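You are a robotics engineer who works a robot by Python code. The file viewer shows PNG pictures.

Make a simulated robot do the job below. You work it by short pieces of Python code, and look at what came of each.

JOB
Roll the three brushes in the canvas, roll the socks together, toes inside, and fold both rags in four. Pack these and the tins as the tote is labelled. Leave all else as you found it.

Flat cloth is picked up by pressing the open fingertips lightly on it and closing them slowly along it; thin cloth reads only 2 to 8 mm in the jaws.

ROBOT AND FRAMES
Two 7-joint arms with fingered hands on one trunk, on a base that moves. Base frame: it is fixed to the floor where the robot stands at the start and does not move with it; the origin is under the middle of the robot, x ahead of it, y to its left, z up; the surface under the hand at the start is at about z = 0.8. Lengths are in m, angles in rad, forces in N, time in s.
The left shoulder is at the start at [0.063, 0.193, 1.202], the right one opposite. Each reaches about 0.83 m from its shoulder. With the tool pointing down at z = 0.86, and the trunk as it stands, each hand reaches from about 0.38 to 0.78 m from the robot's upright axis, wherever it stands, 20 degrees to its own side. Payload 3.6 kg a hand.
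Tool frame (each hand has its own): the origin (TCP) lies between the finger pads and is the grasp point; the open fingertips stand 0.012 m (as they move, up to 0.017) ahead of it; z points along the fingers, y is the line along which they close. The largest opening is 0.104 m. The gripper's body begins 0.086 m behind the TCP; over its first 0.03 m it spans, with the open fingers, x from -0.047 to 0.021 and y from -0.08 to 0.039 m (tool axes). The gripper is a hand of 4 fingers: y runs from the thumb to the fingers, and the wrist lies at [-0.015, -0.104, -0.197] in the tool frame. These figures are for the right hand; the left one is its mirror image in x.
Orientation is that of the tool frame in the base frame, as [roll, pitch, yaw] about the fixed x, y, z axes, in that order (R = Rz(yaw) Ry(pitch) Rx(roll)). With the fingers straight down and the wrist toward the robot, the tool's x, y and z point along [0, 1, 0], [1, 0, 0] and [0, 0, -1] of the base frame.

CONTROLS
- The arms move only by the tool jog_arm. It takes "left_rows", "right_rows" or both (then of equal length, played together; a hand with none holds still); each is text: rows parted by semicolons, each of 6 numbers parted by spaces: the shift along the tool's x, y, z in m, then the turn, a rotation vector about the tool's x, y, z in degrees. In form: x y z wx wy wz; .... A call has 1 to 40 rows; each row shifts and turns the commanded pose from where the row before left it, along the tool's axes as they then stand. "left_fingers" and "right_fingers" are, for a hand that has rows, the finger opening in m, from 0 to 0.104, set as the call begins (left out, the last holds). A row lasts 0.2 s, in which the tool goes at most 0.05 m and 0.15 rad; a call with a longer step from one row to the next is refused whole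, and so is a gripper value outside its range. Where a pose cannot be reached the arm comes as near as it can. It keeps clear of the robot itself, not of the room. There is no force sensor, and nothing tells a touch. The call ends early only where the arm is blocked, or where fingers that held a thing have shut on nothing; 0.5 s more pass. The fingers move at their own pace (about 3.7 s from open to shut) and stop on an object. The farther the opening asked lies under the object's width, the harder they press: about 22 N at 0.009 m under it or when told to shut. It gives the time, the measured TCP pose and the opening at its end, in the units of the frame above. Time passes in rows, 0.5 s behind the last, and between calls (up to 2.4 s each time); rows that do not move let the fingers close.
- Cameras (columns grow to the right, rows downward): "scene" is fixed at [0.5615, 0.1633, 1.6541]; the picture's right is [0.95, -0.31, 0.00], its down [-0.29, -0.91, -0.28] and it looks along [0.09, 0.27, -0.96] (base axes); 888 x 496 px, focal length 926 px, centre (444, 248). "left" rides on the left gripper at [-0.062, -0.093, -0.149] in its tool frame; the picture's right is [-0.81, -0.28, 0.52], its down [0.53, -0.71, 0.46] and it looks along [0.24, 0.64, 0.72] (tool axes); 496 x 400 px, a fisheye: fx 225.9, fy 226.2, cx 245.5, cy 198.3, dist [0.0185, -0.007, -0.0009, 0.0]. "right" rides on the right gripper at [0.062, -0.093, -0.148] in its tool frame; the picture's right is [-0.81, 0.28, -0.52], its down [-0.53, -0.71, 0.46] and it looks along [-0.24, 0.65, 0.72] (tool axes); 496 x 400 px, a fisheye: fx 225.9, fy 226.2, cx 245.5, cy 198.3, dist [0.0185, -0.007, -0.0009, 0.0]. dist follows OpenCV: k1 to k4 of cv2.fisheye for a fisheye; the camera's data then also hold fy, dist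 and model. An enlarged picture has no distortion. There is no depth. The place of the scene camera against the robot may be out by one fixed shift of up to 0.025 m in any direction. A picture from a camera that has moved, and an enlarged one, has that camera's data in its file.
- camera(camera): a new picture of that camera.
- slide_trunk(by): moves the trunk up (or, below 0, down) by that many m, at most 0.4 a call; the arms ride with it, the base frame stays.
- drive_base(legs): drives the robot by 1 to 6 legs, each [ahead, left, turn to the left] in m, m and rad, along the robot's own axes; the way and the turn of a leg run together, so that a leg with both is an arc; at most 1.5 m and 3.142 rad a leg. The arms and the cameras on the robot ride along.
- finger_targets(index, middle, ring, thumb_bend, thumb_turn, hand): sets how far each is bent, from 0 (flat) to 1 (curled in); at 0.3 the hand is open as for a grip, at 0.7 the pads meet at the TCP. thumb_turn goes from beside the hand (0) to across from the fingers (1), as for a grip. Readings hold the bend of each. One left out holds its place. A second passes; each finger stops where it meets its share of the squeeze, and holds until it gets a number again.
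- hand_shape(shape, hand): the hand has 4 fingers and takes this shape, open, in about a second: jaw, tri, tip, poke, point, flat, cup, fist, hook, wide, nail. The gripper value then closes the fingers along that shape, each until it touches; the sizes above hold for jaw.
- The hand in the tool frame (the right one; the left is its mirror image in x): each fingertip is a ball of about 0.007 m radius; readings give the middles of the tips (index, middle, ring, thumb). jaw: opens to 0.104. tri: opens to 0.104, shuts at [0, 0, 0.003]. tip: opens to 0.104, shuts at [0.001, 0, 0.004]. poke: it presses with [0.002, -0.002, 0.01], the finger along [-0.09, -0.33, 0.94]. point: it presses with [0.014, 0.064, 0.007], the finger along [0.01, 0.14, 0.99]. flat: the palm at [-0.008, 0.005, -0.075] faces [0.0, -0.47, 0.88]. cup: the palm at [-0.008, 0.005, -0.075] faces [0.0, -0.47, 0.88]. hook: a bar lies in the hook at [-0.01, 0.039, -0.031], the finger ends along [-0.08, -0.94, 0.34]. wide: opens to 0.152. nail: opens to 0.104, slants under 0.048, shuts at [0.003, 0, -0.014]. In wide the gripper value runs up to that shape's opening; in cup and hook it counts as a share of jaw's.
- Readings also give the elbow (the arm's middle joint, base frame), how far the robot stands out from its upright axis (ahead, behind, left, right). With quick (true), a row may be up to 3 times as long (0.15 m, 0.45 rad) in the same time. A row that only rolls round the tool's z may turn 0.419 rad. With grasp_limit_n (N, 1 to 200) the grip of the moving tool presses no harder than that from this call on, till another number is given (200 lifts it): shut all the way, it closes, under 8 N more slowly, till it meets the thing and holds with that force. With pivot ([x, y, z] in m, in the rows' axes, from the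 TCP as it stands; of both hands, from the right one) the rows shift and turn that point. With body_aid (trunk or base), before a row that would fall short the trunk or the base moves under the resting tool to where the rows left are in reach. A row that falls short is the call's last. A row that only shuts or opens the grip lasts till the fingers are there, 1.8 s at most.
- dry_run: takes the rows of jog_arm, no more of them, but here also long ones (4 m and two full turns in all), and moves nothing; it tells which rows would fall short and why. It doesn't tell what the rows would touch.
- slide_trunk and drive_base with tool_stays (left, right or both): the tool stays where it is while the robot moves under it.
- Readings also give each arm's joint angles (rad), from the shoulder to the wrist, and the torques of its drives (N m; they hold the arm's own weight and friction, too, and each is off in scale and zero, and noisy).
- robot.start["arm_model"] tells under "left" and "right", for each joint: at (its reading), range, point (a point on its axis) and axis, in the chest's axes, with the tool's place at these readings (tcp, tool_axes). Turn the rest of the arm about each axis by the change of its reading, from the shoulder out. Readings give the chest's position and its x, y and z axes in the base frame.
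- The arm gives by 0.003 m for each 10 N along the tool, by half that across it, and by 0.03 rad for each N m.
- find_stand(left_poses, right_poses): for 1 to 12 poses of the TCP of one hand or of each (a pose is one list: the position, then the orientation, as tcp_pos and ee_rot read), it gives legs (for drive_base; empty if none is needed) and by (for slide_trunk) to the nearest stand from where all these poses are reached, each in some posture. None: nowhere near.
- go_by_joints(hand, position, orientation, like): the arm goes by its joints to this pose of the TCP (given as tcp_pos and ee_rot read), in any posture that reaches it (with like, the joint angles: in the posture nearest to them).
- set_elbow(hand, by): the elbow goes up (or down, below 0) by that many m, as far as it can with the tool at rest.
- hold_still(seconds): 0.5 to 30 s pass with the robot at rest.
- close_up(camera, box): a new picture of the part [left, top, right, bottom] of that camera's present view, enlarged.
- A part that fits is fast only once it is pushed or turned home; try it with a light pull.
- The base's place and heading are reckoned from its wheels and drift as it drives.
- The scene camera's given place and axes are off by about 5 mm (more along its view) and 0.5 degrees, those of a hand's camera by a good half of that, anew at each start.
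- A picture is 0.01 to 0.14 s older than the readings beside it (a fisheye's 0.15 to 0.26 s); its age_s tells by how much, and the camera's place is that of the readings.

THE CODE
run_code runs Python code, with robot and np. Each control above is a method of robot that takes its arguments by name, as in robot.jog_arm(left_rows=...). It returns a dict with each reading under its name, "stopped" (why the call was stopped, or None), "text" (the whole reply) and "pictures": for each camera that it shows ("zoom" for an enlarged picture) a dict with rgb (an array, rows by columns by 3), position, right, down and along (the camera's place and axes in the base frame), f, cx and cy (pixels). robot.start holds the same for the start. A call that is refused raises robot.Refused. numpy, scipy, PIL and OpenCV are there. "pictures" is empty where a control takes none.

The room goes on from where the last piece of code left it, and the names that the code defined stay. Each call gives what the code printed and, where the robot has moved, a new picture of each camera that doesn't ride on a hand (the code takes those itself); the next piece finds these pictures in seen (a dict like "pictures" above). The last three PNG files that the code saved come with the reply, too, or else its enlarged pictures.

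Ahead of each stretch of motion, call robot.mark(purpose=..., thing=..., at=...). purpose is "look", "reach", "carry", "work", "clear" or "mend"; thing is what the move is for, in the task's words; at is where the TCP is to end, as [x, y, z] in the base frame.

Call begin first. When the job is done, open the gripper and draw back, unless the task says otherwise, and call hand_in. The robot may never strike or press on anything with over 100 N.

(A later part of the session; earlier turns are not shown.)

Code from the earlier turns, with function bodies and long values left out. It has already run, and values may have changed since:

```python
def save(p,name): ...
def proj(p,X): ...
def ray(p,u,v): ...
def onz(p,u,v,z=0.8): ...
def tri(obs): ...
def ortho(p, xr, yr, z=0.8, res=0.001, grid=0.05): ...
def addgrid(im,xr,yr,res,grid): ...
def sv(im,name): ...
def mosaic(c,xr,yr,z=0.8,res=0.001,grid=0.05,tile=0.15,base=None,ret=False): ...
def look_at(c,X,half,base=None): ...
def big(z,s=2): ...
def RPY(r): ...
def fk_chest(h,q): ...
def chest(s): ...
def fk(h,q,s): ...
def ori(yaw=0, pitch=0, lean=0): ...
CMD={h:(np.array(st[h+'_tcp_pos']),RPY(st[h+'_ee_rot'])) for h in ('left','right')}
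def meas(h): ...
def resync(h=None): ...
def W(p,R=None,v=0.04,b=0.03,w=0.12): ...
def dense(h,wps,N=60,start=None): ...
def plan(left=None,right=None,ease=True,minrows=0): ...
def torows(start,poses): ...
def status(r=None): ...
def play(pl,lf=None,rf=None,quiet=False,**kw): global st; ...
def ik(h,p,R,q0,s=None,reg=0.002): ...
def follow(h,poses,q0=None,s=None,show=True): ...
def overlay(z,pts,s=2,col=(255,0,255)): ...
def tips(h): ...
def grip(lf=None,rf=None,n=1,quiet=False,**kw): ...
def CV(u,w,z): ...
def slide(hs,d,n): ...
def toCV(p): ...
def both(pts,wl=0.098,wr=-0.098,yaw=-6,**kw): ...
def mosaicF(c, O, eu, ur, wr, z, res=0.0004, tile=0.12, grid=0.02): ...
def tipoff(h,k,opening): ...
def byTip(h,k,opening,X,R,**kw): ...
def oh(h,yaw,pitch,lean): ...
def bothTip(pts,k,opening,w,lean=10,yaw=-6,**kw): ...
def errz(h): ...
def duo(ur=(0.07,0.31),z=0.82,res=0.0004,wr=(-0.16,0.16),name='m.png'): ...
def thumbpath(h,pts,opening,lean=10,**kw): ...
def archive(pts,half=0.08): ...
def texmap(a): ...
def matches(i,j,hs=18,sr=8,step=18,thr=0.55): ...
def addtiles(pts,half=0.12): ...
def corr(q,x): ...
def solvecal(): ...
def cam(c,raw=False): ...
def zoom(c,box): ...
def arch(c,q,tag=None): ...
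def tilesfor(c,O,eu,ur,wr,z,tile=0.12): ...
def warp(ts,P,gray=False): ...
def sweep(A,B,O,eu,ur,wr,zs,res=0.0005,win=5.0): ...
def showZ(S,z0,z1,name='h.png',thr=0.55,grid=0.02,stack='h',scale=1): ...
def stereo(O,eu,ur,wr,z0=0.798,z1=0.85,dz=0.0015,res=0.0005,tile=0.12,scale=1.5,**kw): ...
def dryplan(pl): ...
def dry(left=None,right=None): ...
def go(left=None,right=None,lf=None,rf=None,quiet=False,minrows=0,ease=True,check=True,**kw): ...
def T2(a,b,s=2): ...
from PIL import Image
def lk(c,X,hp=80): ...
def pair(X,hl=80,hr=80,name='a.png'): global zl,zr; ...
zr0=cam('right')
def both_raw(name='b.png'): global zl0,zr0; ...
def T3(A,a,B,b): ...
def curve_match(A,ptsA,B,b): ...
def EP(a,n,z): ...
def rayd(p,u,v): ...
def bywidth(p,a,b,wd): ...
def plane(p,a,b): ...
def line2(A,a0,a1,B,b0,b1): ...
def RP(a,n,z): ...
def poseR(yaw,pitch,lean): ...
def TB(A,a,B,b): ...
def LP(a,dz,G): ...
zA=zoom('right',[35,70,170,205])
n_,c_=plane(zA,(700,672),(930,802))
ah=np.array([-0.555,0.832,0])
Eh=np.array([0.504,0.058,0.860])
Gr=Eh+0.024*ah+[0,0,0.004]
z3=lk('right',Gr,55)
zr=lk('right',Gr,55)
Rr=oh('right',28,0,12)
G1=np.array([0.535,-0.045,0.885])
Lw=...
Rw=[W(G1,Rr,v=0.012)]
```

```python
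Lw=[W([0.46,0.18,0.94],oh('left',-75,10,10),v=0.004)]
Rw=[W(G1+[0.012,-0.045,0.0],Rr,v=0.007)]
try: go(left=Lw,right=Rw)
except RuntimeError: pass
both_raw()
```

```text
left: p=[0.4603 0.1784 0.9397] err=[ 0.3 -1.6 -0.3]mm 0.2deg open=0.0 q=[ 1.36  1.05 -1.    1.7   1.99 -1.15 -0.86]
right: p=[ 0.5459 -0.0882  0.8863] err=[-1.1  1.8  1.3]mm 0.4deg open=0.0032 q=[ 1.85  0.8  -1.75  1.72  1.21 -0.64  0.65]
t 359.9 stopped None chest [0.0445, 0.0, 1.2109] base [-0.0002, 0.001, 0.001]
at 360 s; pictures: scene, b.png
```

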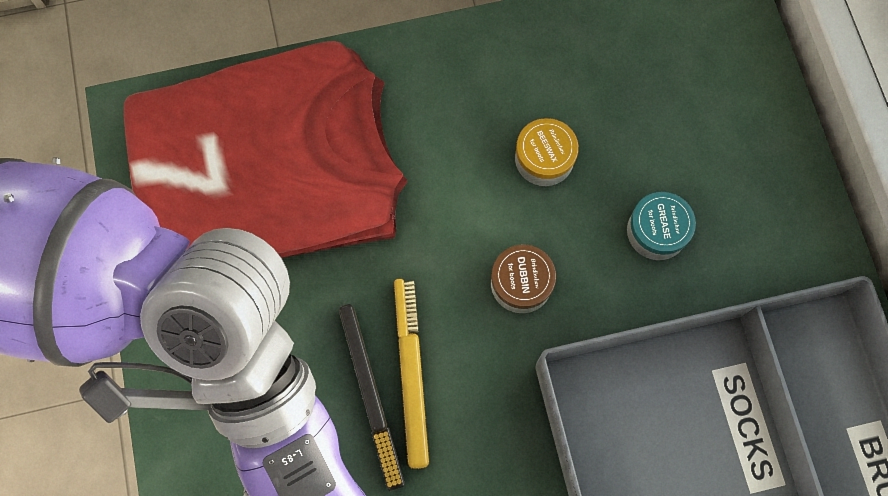

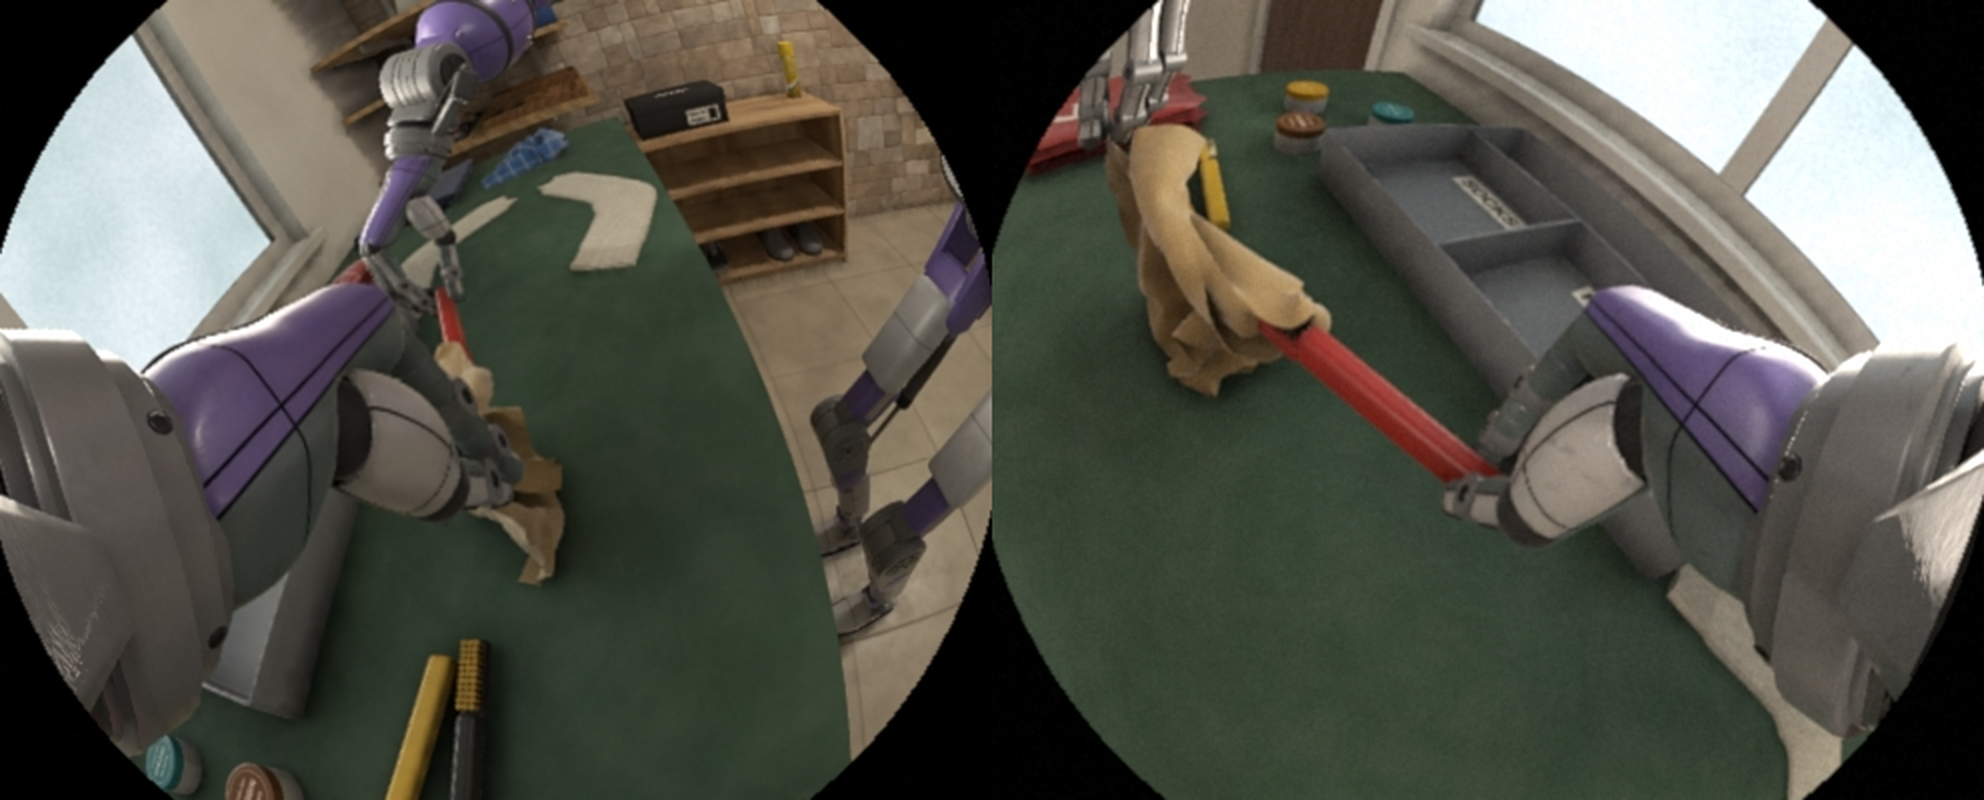

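```python
zr=zoom('right',[105,115,205,215]); sv(big(zr),'c.png')
pR=CMD['right'][0].copy(); pL=CMD['left'][0].copy()
try: go(left=[W(pL+[-0.002,0.008,0],CMD['left'][1],v=0.004)],right=[W(pR+[0.008,-0.024,-0.003],Rr,v=0.008)],lf=0.0,rf=0.0,grasp_limit_n=35)
except RuntimeError: pass
both_raw()
```

```text
left: p=[0.4584 0.1878 0.9399] err=[ 0.4 -0.2 -0.1]mm 0.2deg open=0.0 q=[ 1.35  1.07 -0.99  1.69  2.   -1.16 -0.88]
right: p=[ 0.5541 -0.1142  0.8834] err=[-0.9 -0.2  1.4]mm 0.2deg open=0.0021 q=[ 1.84  0.83 -1.75  1.68  1.29 -0.62  0.53]
t 365.5 stopped None chest [0.0444, 0.0, 1.2109] base [-0.0002, 0.001, 0.001]
at 366 s; pictures: scene, c.png, b.png
```

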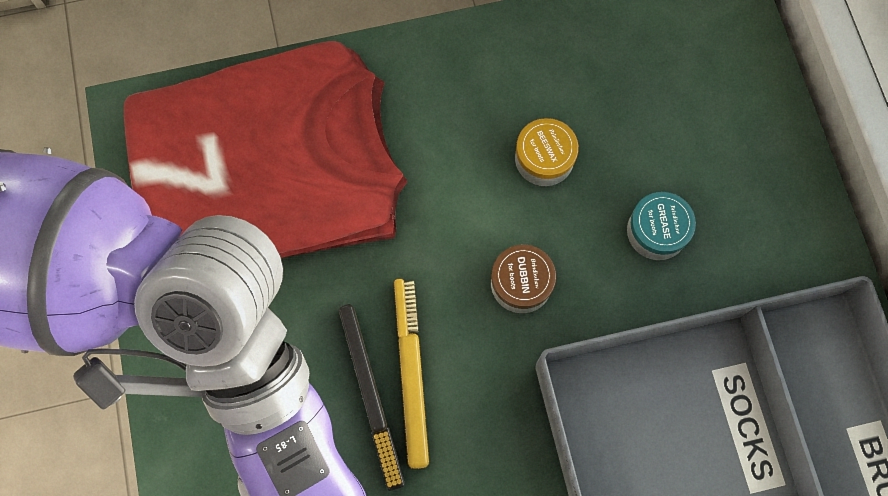

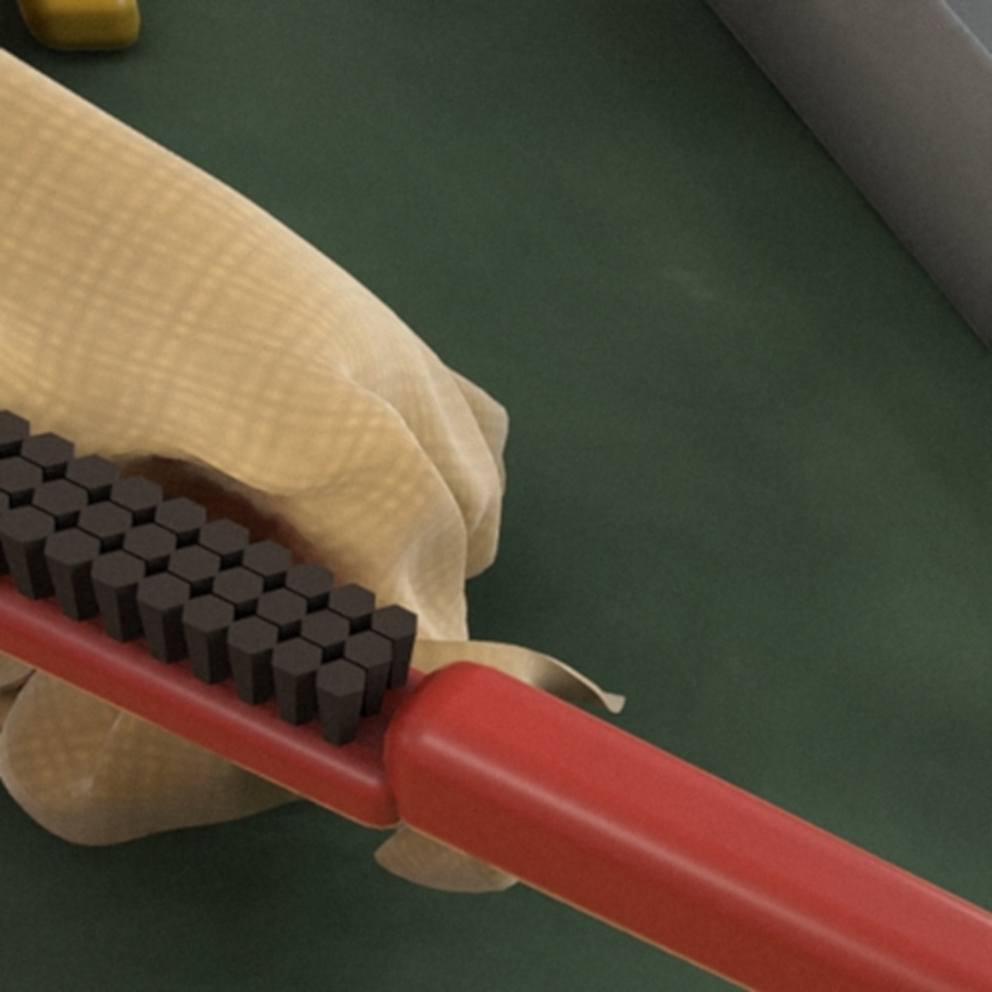

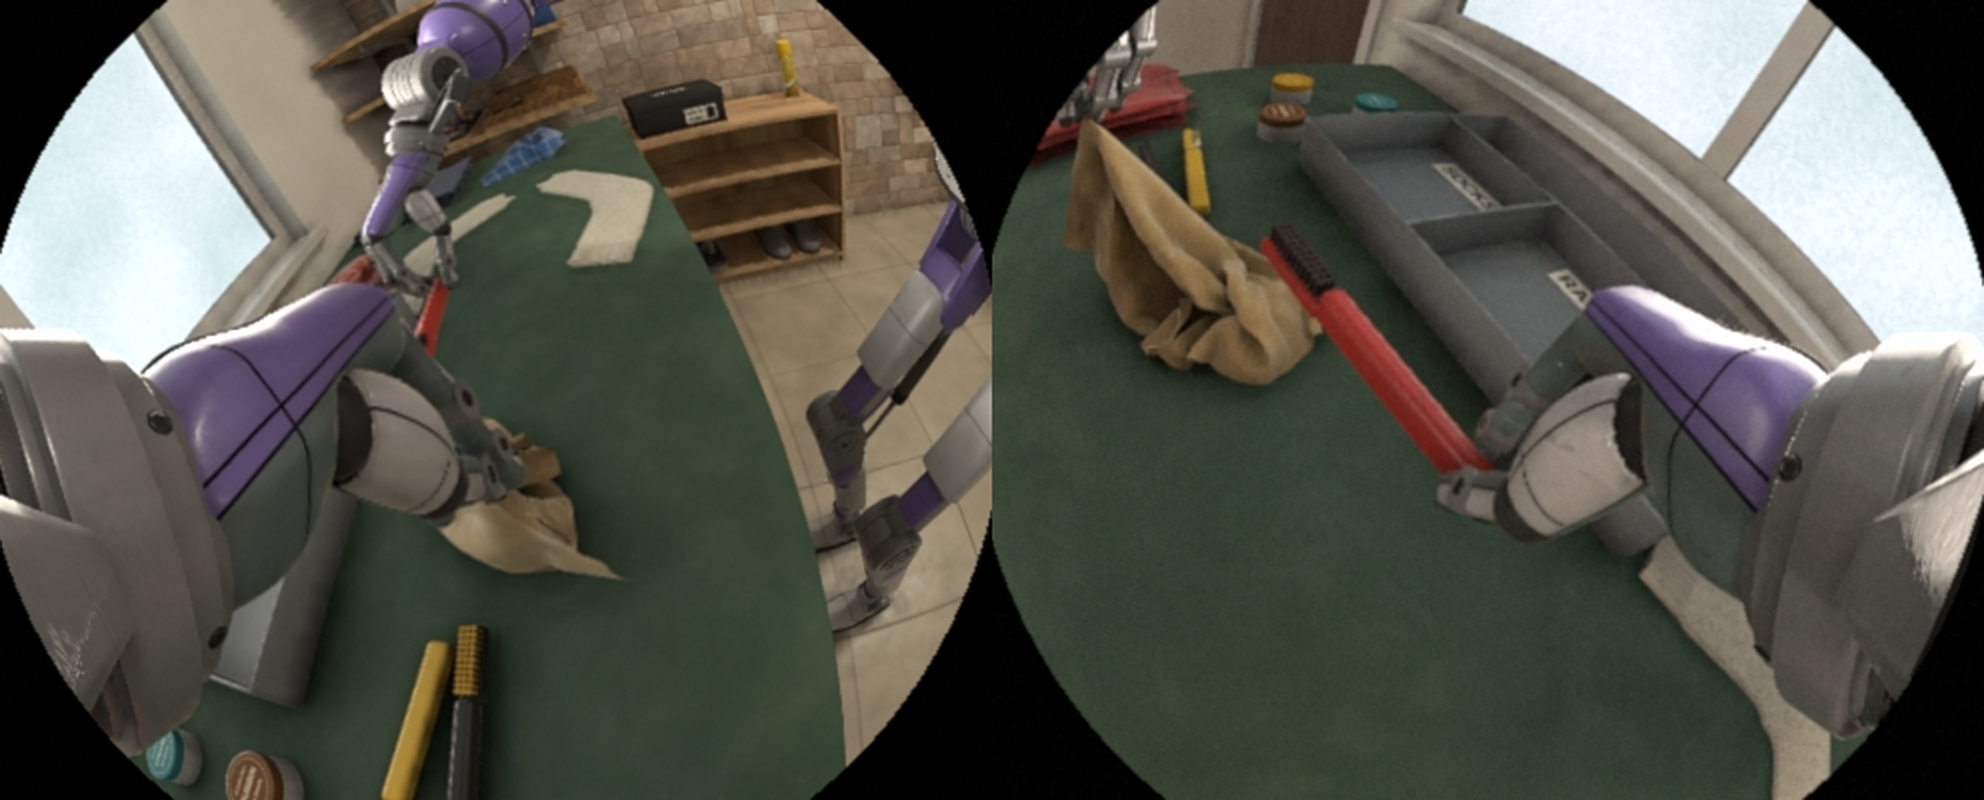

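```python
pm,Rm=meas('right')[:2]
for zz in [0.86,0.87,0.88,0.89,0.90]:
    X=onz(zr0,276/2,247/2,zz); X2=onz(zr0,332/2,305/2,zz); print(zz,np.round(X-pm,3),round(np.linalg.norm(X-pm),3),np.round(X2-pm,3),round(np.linalg.norm(X2-pm),3),round(np.linalg.norm(X-X2),3))
```

```text
0.86 [ 0.004  0.196 -0.023] 0.197 [ 0.01   0.134 -0.023] 0.136 0.062
0.87 [-0.001  0.184 -0.013] 0.185 [ 0.004  0.126 -0.013] 0.126 0.059
0.88 [-0.007  0.173 -0.003] 0.173 [-0.002  0.117 -0.003] 0.118 0.055
0.89 [-0.013  0.161  0.007] 0.162 [-0.008  0.109  0.007] 0.11 0.052
0.9 [-0.018  0.15   0.017] 0.152 [-0.014  0.101  0.017] 0.103 0.049
at 366 s; pictures: none, as the robot has not moved
```

```python
robot.mark(purpose='mend',thing='red brush',at=[0.525,-0.345,0.8145])
Rp=oh('right',16,0,3)
Rw=[W([0.535,-0.28,0.875],oh('right',19,0,6),v=0.035),W([0.525,-0.345,0.84],Rp,v=0.025,b=0.012),W([0.525,-0.345,0.8145],Rp,v=0.01)]
Lw=[W([0.47,0.14,1.04],oh('left',-60,20,10),v=0.025),W([0.48,0.10,1.14],oh('left',-35,35,15),v=0.025)]
try:
    go(left=Lw,right=Rw,grasp_limit_n=12,quiet=True)
    grip(rf=0.04,n=1,quiet=True)
    robot.mark(purpose='mend',thing='canvas',at=[0.46,-0.06,0.90])
    go(right=[W([0.525,-0.345,0.865],Rp,v=0.03,b=0.02),W([0.46,-0.11,0.91],oh('right',15,25,35))])
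except RuntimeError: pass
both_raw()
```

```text
left: p=[0.4803 0.0994 1.1404] err=[ 0.3 -0.6  0.4]mm 0.4deg open=0.0 q=[ 1.52  1.23 -0.89  2.26  1.31 -0.58  0.49]
right: p=[ 0.459  -0.1106  0.911 ] err=[-1.  -0.6  1. ]mm 0.2deg open=0.0399 q=[ 0.93  1.18 -1.03  2.11  0.3  -0.17  1.32]
t 373.4 stopped None chest [0.0443, 0.0, 1.2108] base [-0.0002, 0.001, 0.001]
at 374 s; pictures: scene, b.png
```

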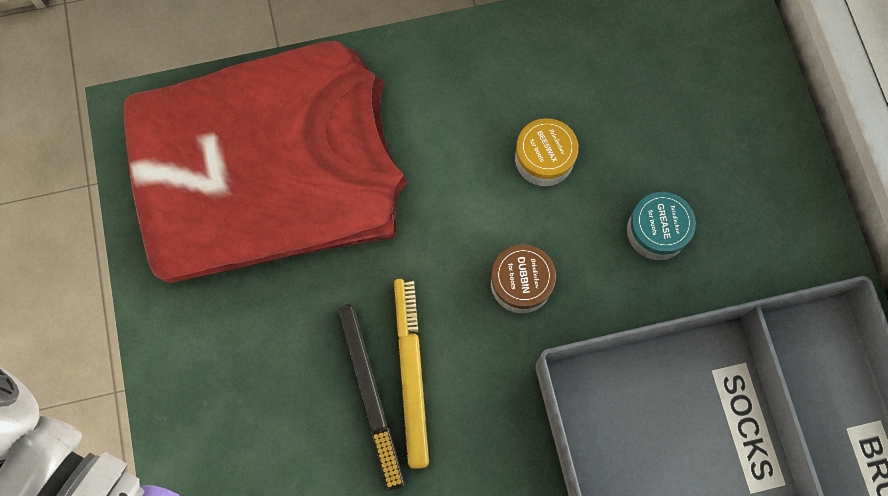

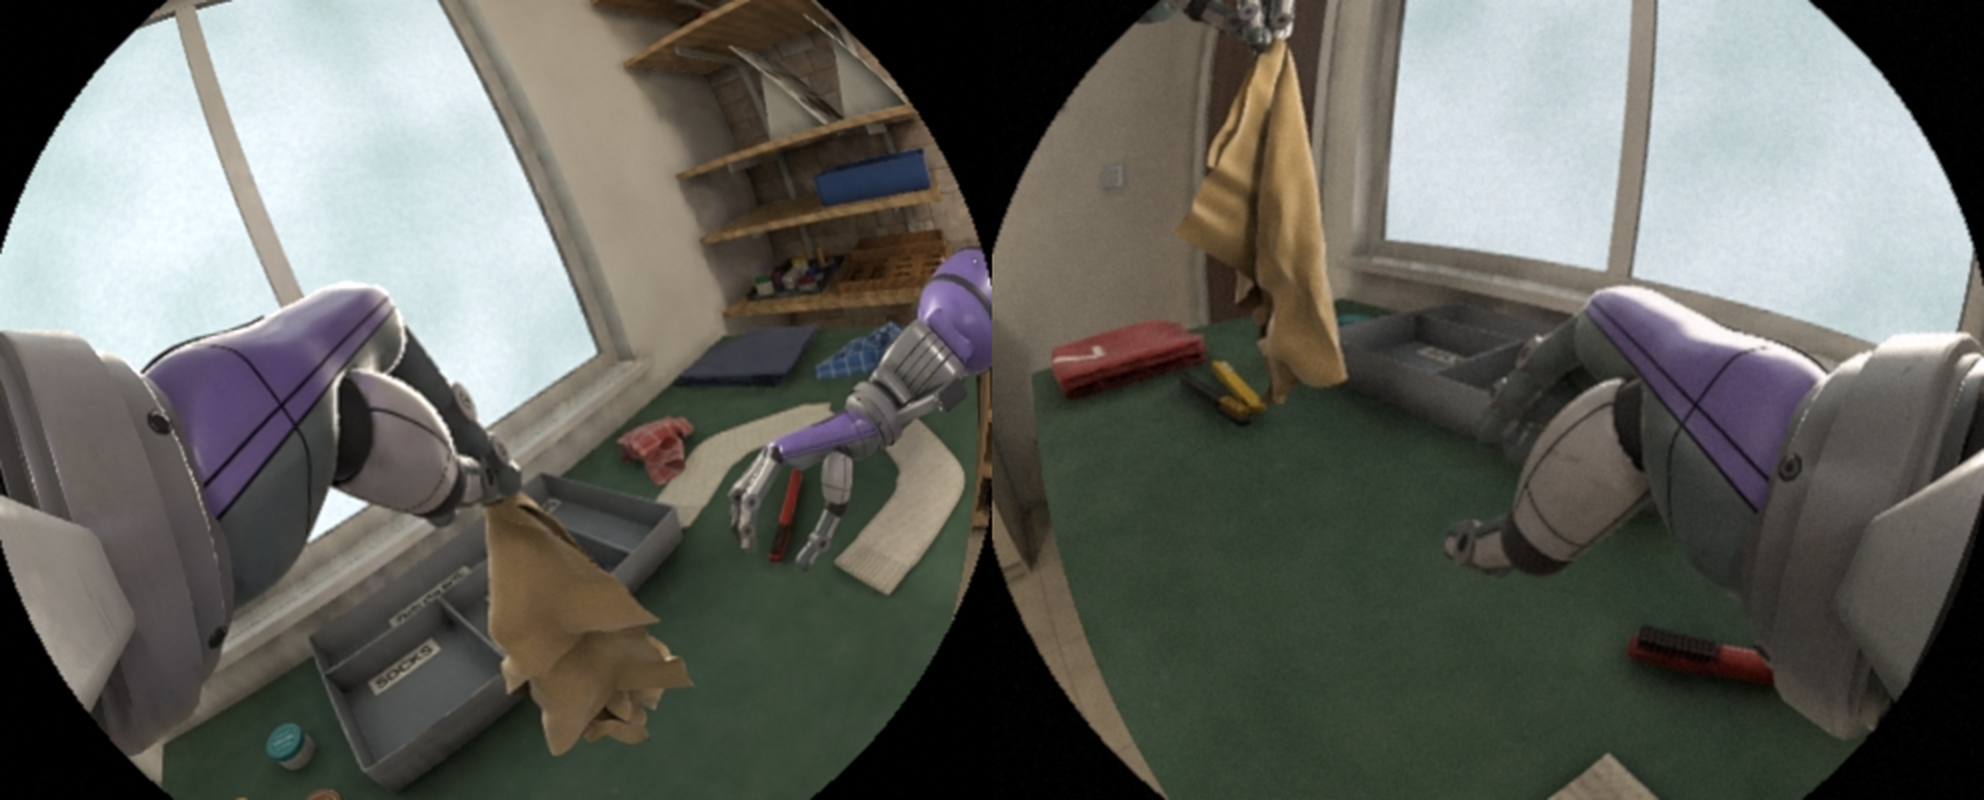

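```python
zr=zoom('right',[80,90,200,210]); zl=zoom('left',[225,255,355,385])
Image.fromarray(np.hstack([np.array(big(zl)),np.array(big(zr))]).astype(np.uint8)).save('a.png')
z3=zoom('right',[80,15,200,135]); sv(big(z3),'c.png')
```

```text
at 374 s; pictures: a.png, c.png
```

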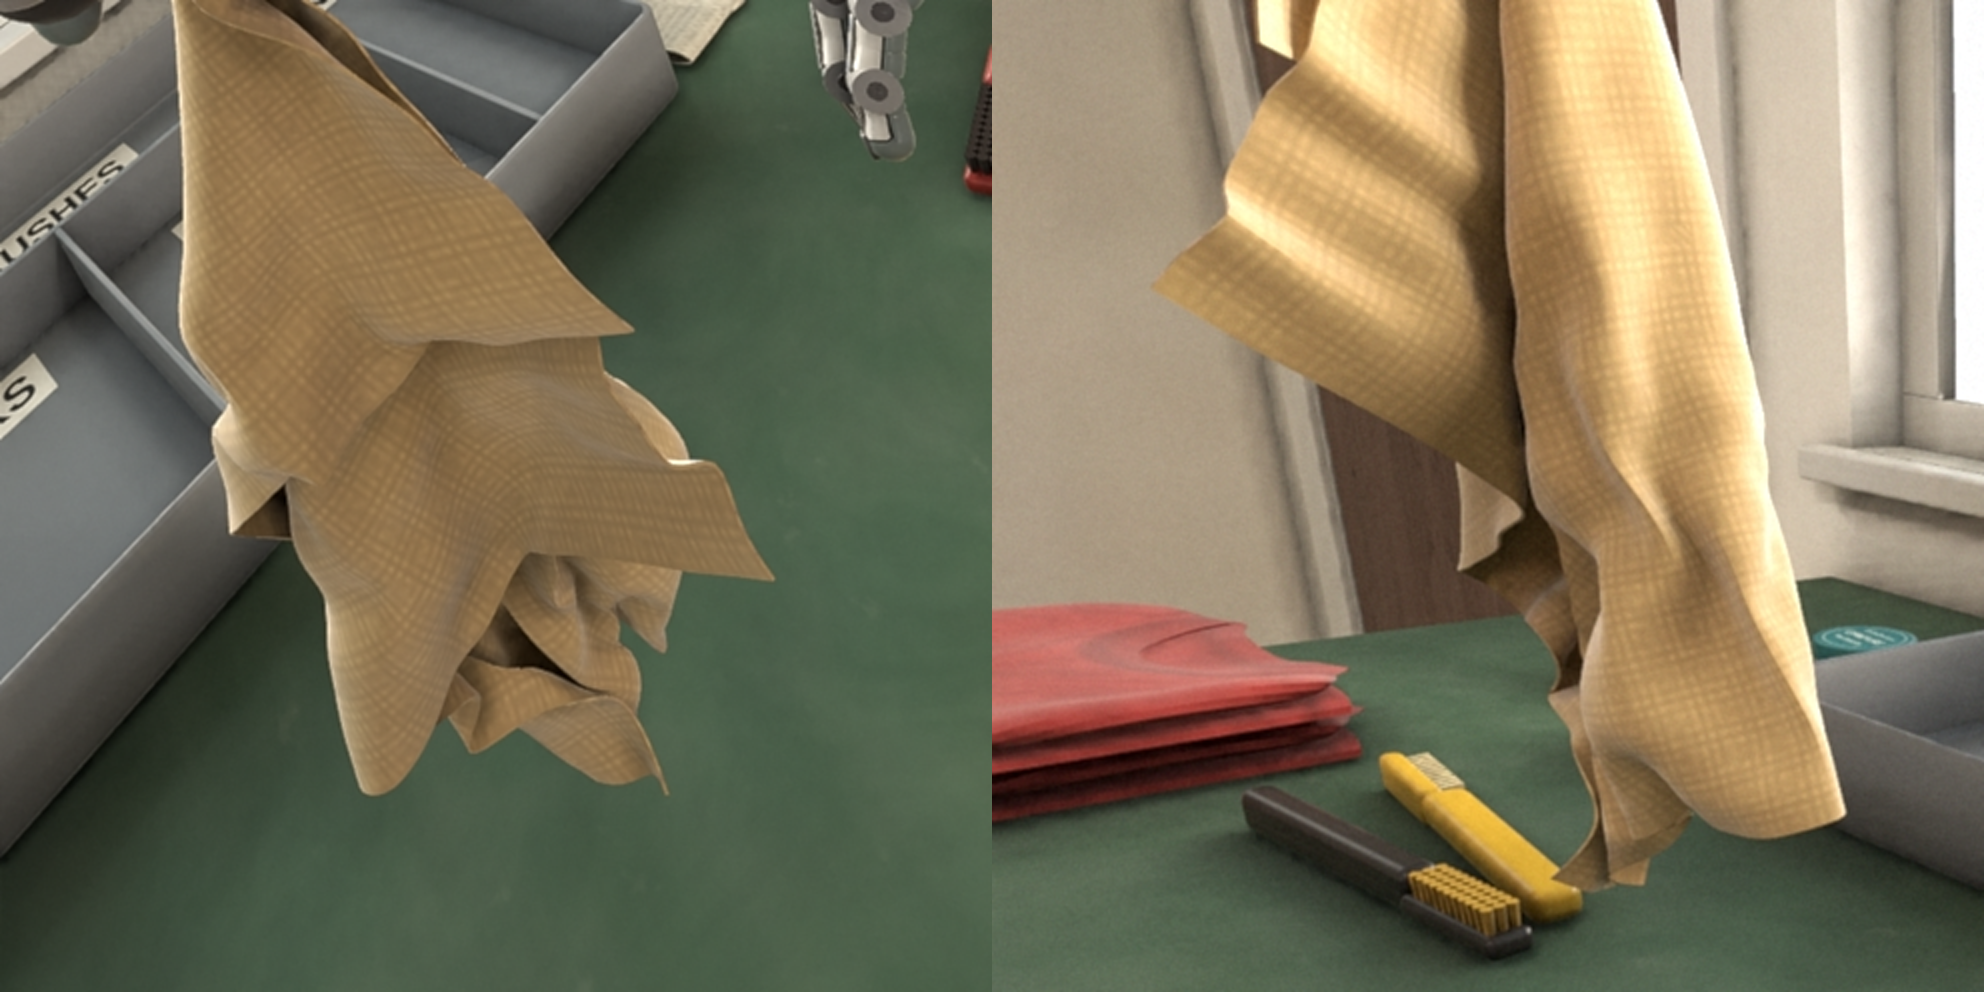

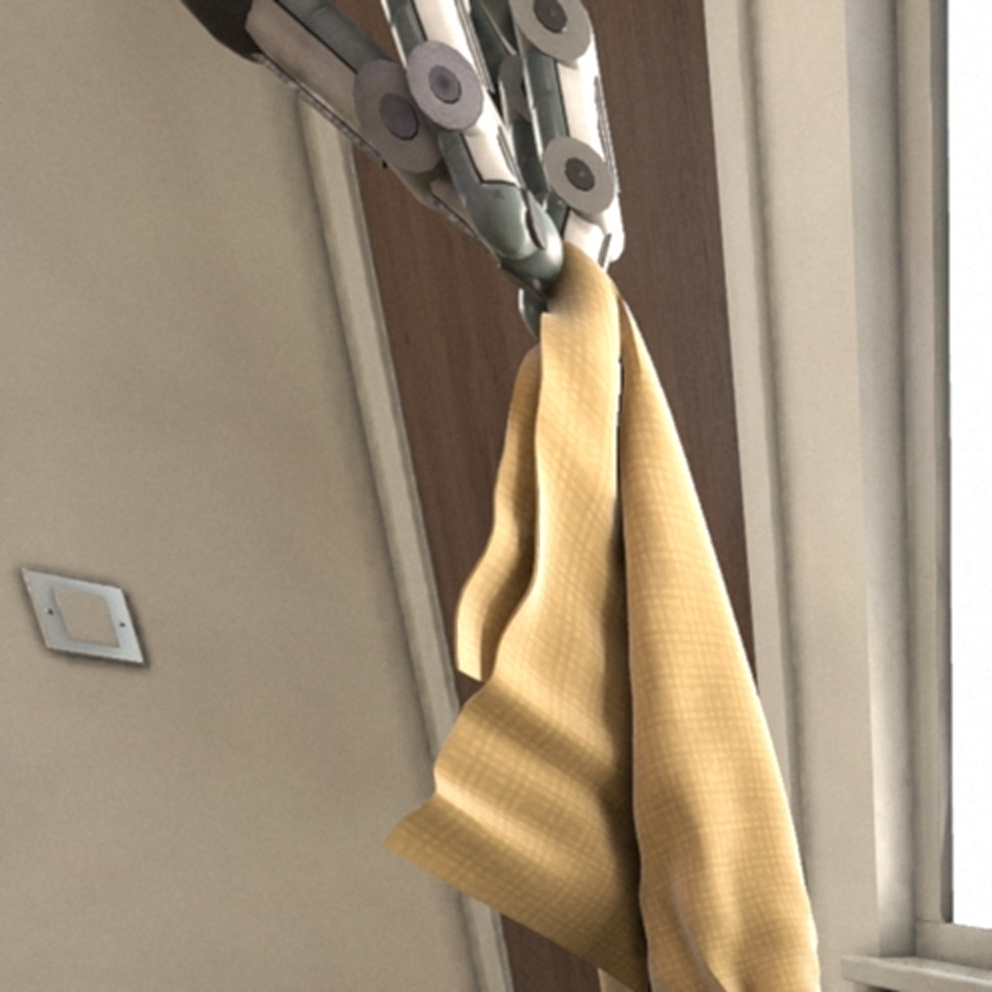

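```python
print('A',TB(zl,(773,580),zr,(162,288)))
print('A edge crease',TB(zl,(712,462),zr,(235,218)))
print('A edge 2',TB(zl,(670,460),zr,(235,185)))
print('A edge 3',TB(zl,(604,372),zr,(305,62)))
print('D',TB(zl,(633,331),zr,(298,58)))
print('AB edge',TB(zl,(528,553),zr,(520,495)))
print('fold',TB(zl,(372,793),zr,(470,570)))
print('B?',TB(zl,(667,793),zr,(562,878)))
print('x',TB(zl,(475,751),zr,(652,884)))
print('y',TB(zl,(665,651),zr,(852,817)))
print(meas('left')[0])
```

```text
A (array([0.4223, 0.0825, 1.0067]), array([0.0005, 0.0005]))
A edge crease (array([0.4324, 0.0757, 1.0183]), array([0.0001, 0.0001]))
A edge 2 (array([0.4359, 0.0816, 1.0233]), array([0., 0.]))
A edge 3 (array([0.4463, 0.0798, 1.0408]), array([0.0032, 0.0032]))
D (array([0.4433, 0.072 , 1.0417]), array([0.0012, 0.0012]))
AB edge (array([0.4808, 0.09  , 0.9695]), array([0.0006, 0.0006]))
fold (array([0.4965, 0.141 , 0.9438]), array([0., 0.]))
B? (array([0.4758, 0.086 , 0.8832]), array([0.0005, 0.0005]))
x (array([0.5198, 0.1075, 0.8647]), array([0.0064, 0.0064]))
y (array([0.5078, 0.0489, 0.8871]), array([0.0206, 0.0206]))
[0.4803 0.0994 1.1404]
at 374 s; pictures: none, as the robot has not moved
```

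```python
def ofrom(z,y):
    z=np.array(z,float); z/=np.linalg.norm(z); y=np.array(y,float); y-=z*(y@z); y/=np.linalg.norm(y)
    return np.column_stack([np.cross(y,z),y,z])
RLh=oh('left',20,20,28)
Ra=ofrom([0.25,0.85,-0.45],[-0.97,0.25,0])
Rmid=ofrom([0.35,0.75,-0.55],[0.1,0.55,0.8])
Lw=[W([0.52,0.11,1.13],RLh,v=0.01,w=0.08)]
Rw=[W([0.47,-0.10,0.97],Rmid,w=0.14),W([0.485,-0.045,1.03],Ra,w=0.14)]
print(dry(Lw,Rw))
follow('right',[(np.array([0.47,-0.10,0.97]),Rmid),(np.array([0.485,-0.045,1.03]),Ra),(np.array([0.51,0.06,1.0]),Ra)])
```

```text
True
[ 0.47 -0.1   0.97] [ 1.04  1.1  -1.02  1.81 -0.04  0.64  0.96] err 0.000 0.00 elbow [ 0.17 -0.46  1.08]
[ 0.485 -0.045  1.03 ] [ 1.61  0.76 -1.17  1.49 -0.7   1.39  0.45] err 0.000 0.00 elbow [ 0.29 -0.39  1.12]
[0.51 0.06 1.  ] [ 1.62  0.47 -1.24  1.3  -0.78  1.27  0.46] err 0.000 0.00 elbow [ 0.34 -0.31  1.1 ]
at 374 s; pictures: scene
```

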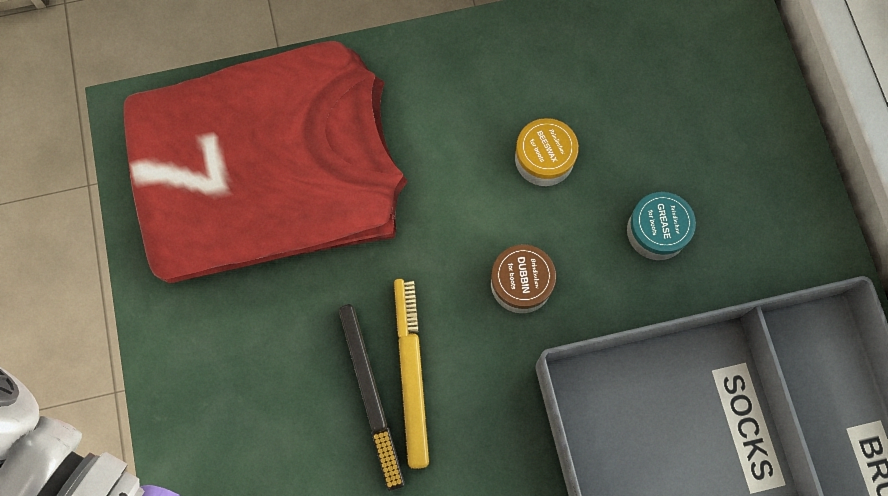

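```python
robot.mark(purpose='mend',thing='canvas corner',at=[0.51,0.06,1.0])
try: go(left=Lw,right=Rw,rf=0.045)
except RuntimeError: pass
st=robot.hold_still(seconds=1.0)
pair(np.array([0.51,0.06,0.99]),80,75); both_raw()
```

```text
left: p=[0.5205 0.1096 1.1302] err=[ 0.5 -0.4  0.2]mm 0.3deg open=0.0 q=[ 1.6   0.84 -0.91  2.36  0.57 -1.6   1.6 ]
right: p=[ 0.4844 -0.0451  1.0303] err=[-0.6 -0.1  0.3]mm 0.2deg open=0.0441 q=[ 1.55  0.74 -1.08  1.49 -0.76  1.42  0.5 ]
t 377.9 stopped None chest [0.0445, 0.0, 1.2111] base [-0.0002, 0.001, 0.001]
right pic starts at col 992 (992, 992, 3) (992, 992, 3)
at 380 s; pictures: scene, a.png, b.png
```

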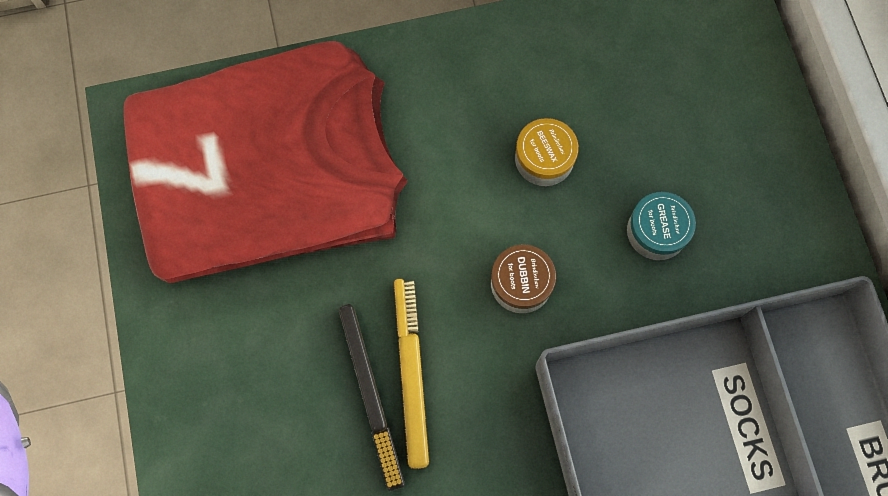

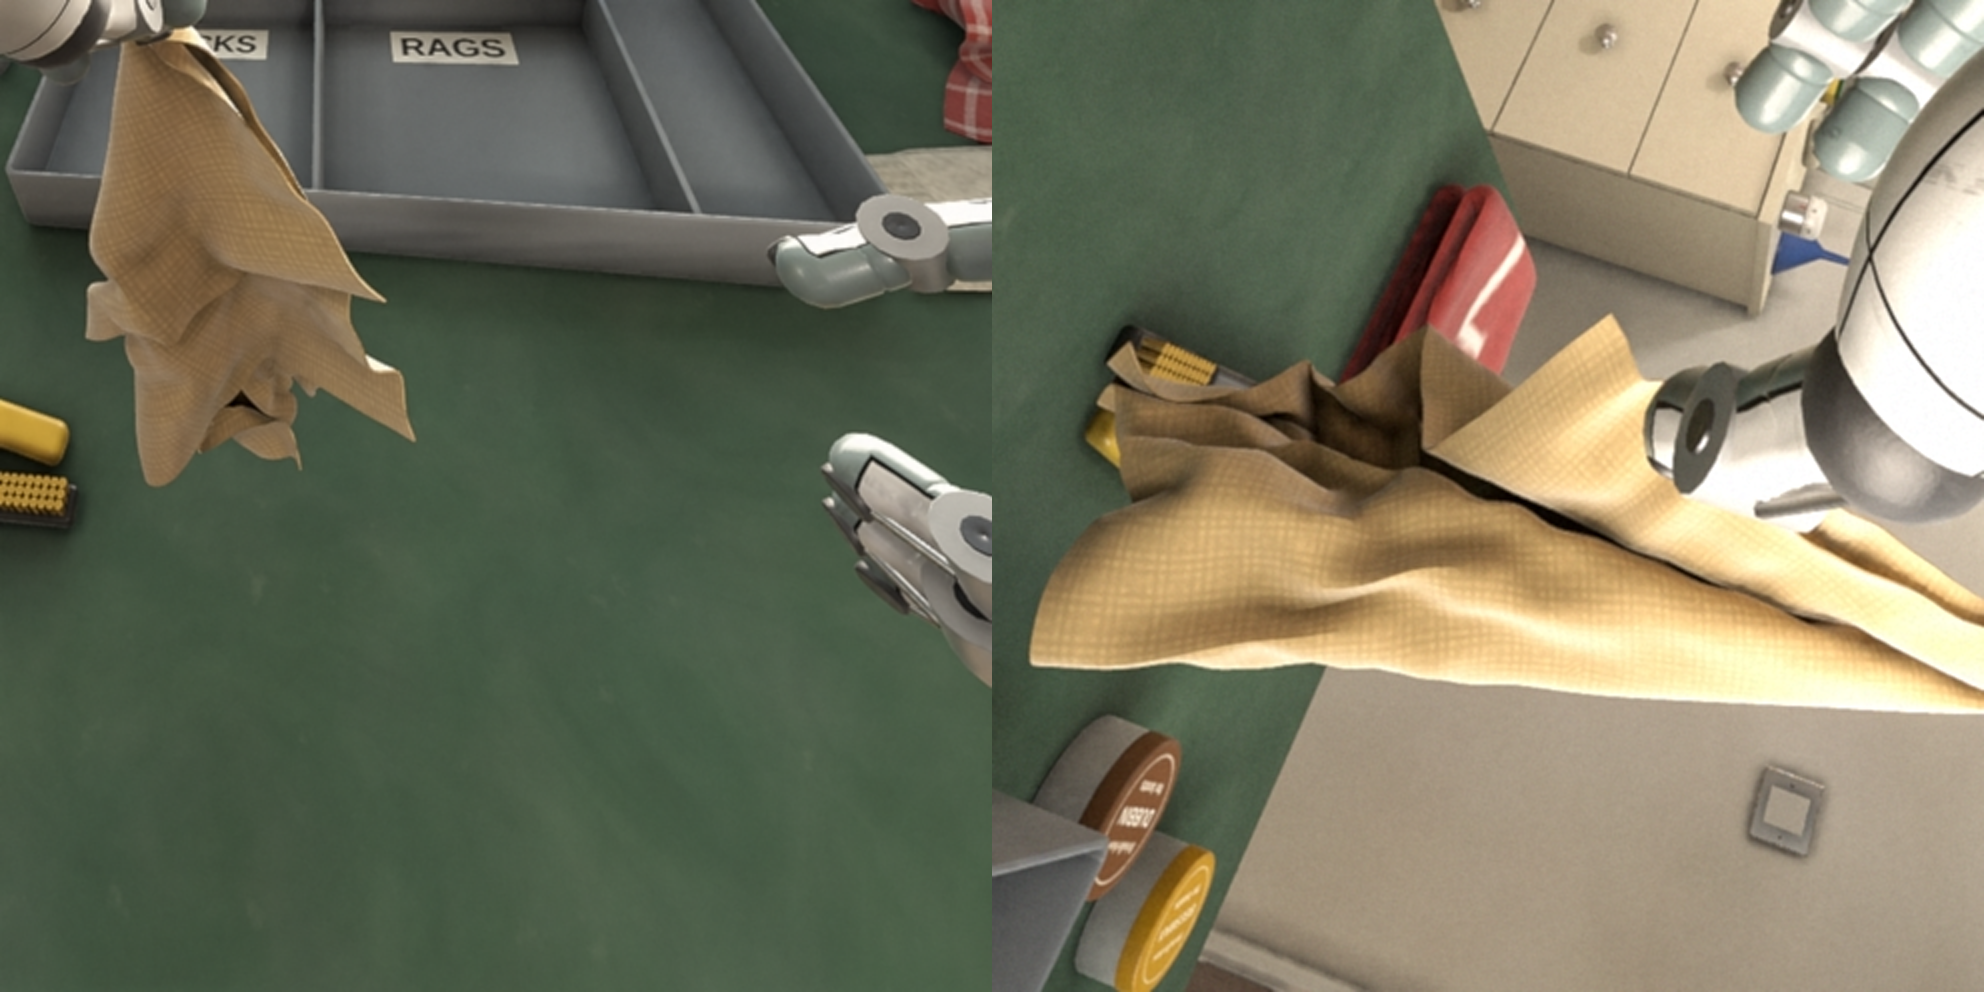

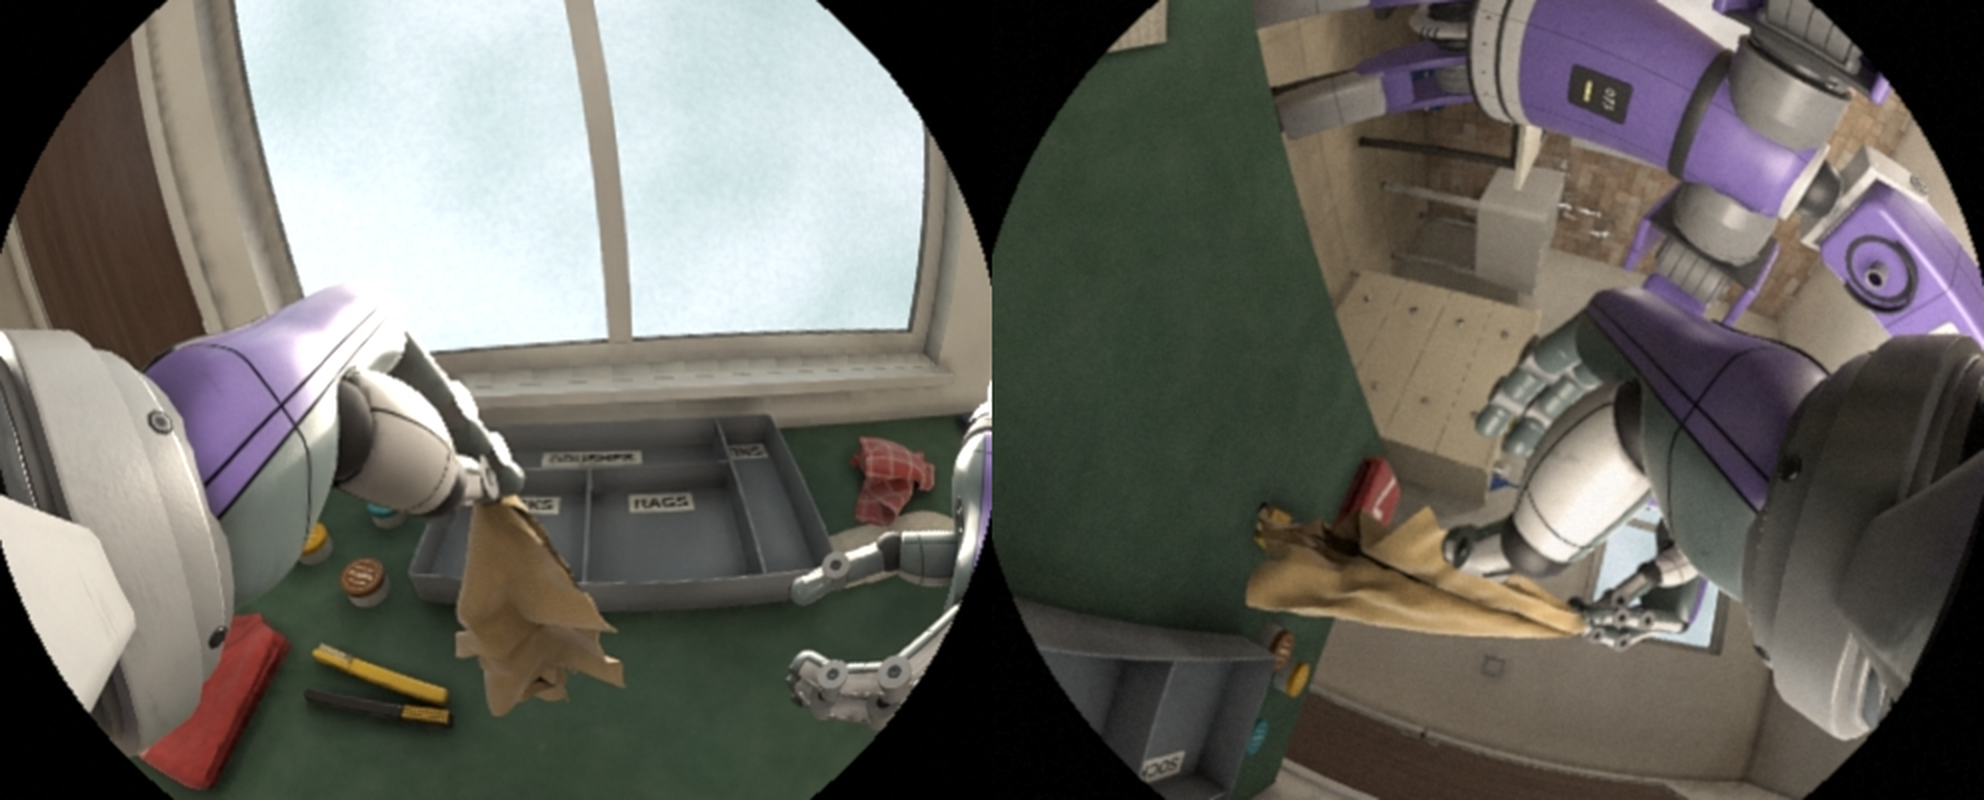

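```python
A_,e=TB(zl,(415,440),zr,(620,315)); print('A',A_,e)
c1,e=TB(zl,(402,372),zr,(652,378)); print('crease',c1,e)
c2,e=TB(zl,(272,360),zr,(435,450)); print('AB bend',c2,e)
print('B',TB(zl,(300,470),zr,(136,345)))
nA=np.cross(c1-A_,c2-A_); nA/=np.linalg.norm(nA); print(nA)
e1=(c1-A_)/np.linalg.norm(c1-A_); e2=(c2-A_)/np.linalg.norm(c2-A_); print(e1,e2,(e1+e2)/np.linalg.norm(e1+e2))
```

```text
A [0.4854 0.0541 0.9968] [0.0005 0.0005]
crease [0.4968 0.0555 1.0089] [0.0003 0.0003]
AB bend [0.5257 0.0964 0.9556] [0.0013 0.0013]
B (array([0.5253, 0.0928, 0.8693]), array([0.0016, 0.0016]))
[-0.4775709   0.80276624  0.35706079]
[0.68332112 0.08391663 0.72527943] [ 0.56371521  0.59169115 -0.57630438] [0.87444297 0.47374761 0.10446382]
at 380 s; pictures: none, as the robot has not moved
```

```python
Ra=ofrom([0.52,0.78,-0.30],[-0.82,0.56,0])
GA=np.array([0.502,0.070,0.993])
Rw=[W(GA-0.05*Ra[:,2],Ra,v=0.025,b=0.015),W(GA,Ra,v=0.012)]
go(right=Rw,rf=0.035,quiet=True)
z3=lk('right',GA,55)
try: grip(rf=0.0,n=2,grasp_limit_n=15)
except RuntimeError: pass
pair(GA,45,55); sv(big(z3),'c.png')
```

```text
left: p=[0.5203 0.1096 1.1303] err=[ 0.3 -0.4  0.3]mm 0.4deg open=0.0 q=[ 1.6   0.84 -0.91  2.36  0.57 -1.59  1.6 ]
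right: p=[0.5018 0.0697 0.9939] err=[-0.2 -0.3  0.9]mm 0.3deg open=0.0 q=[ 1.38  0.62 -1.12  1.66 -0.93  0.81  0.58]
t 384.4 stopped None chest [0.0443, 0.0, 1.2111] base [-0.0002, 0.001, 0.001]
right pic starts at col 992 (992, 992, 3) (992, 992, 3)
at 385 s; pictures: scene, a.png, c.png
```

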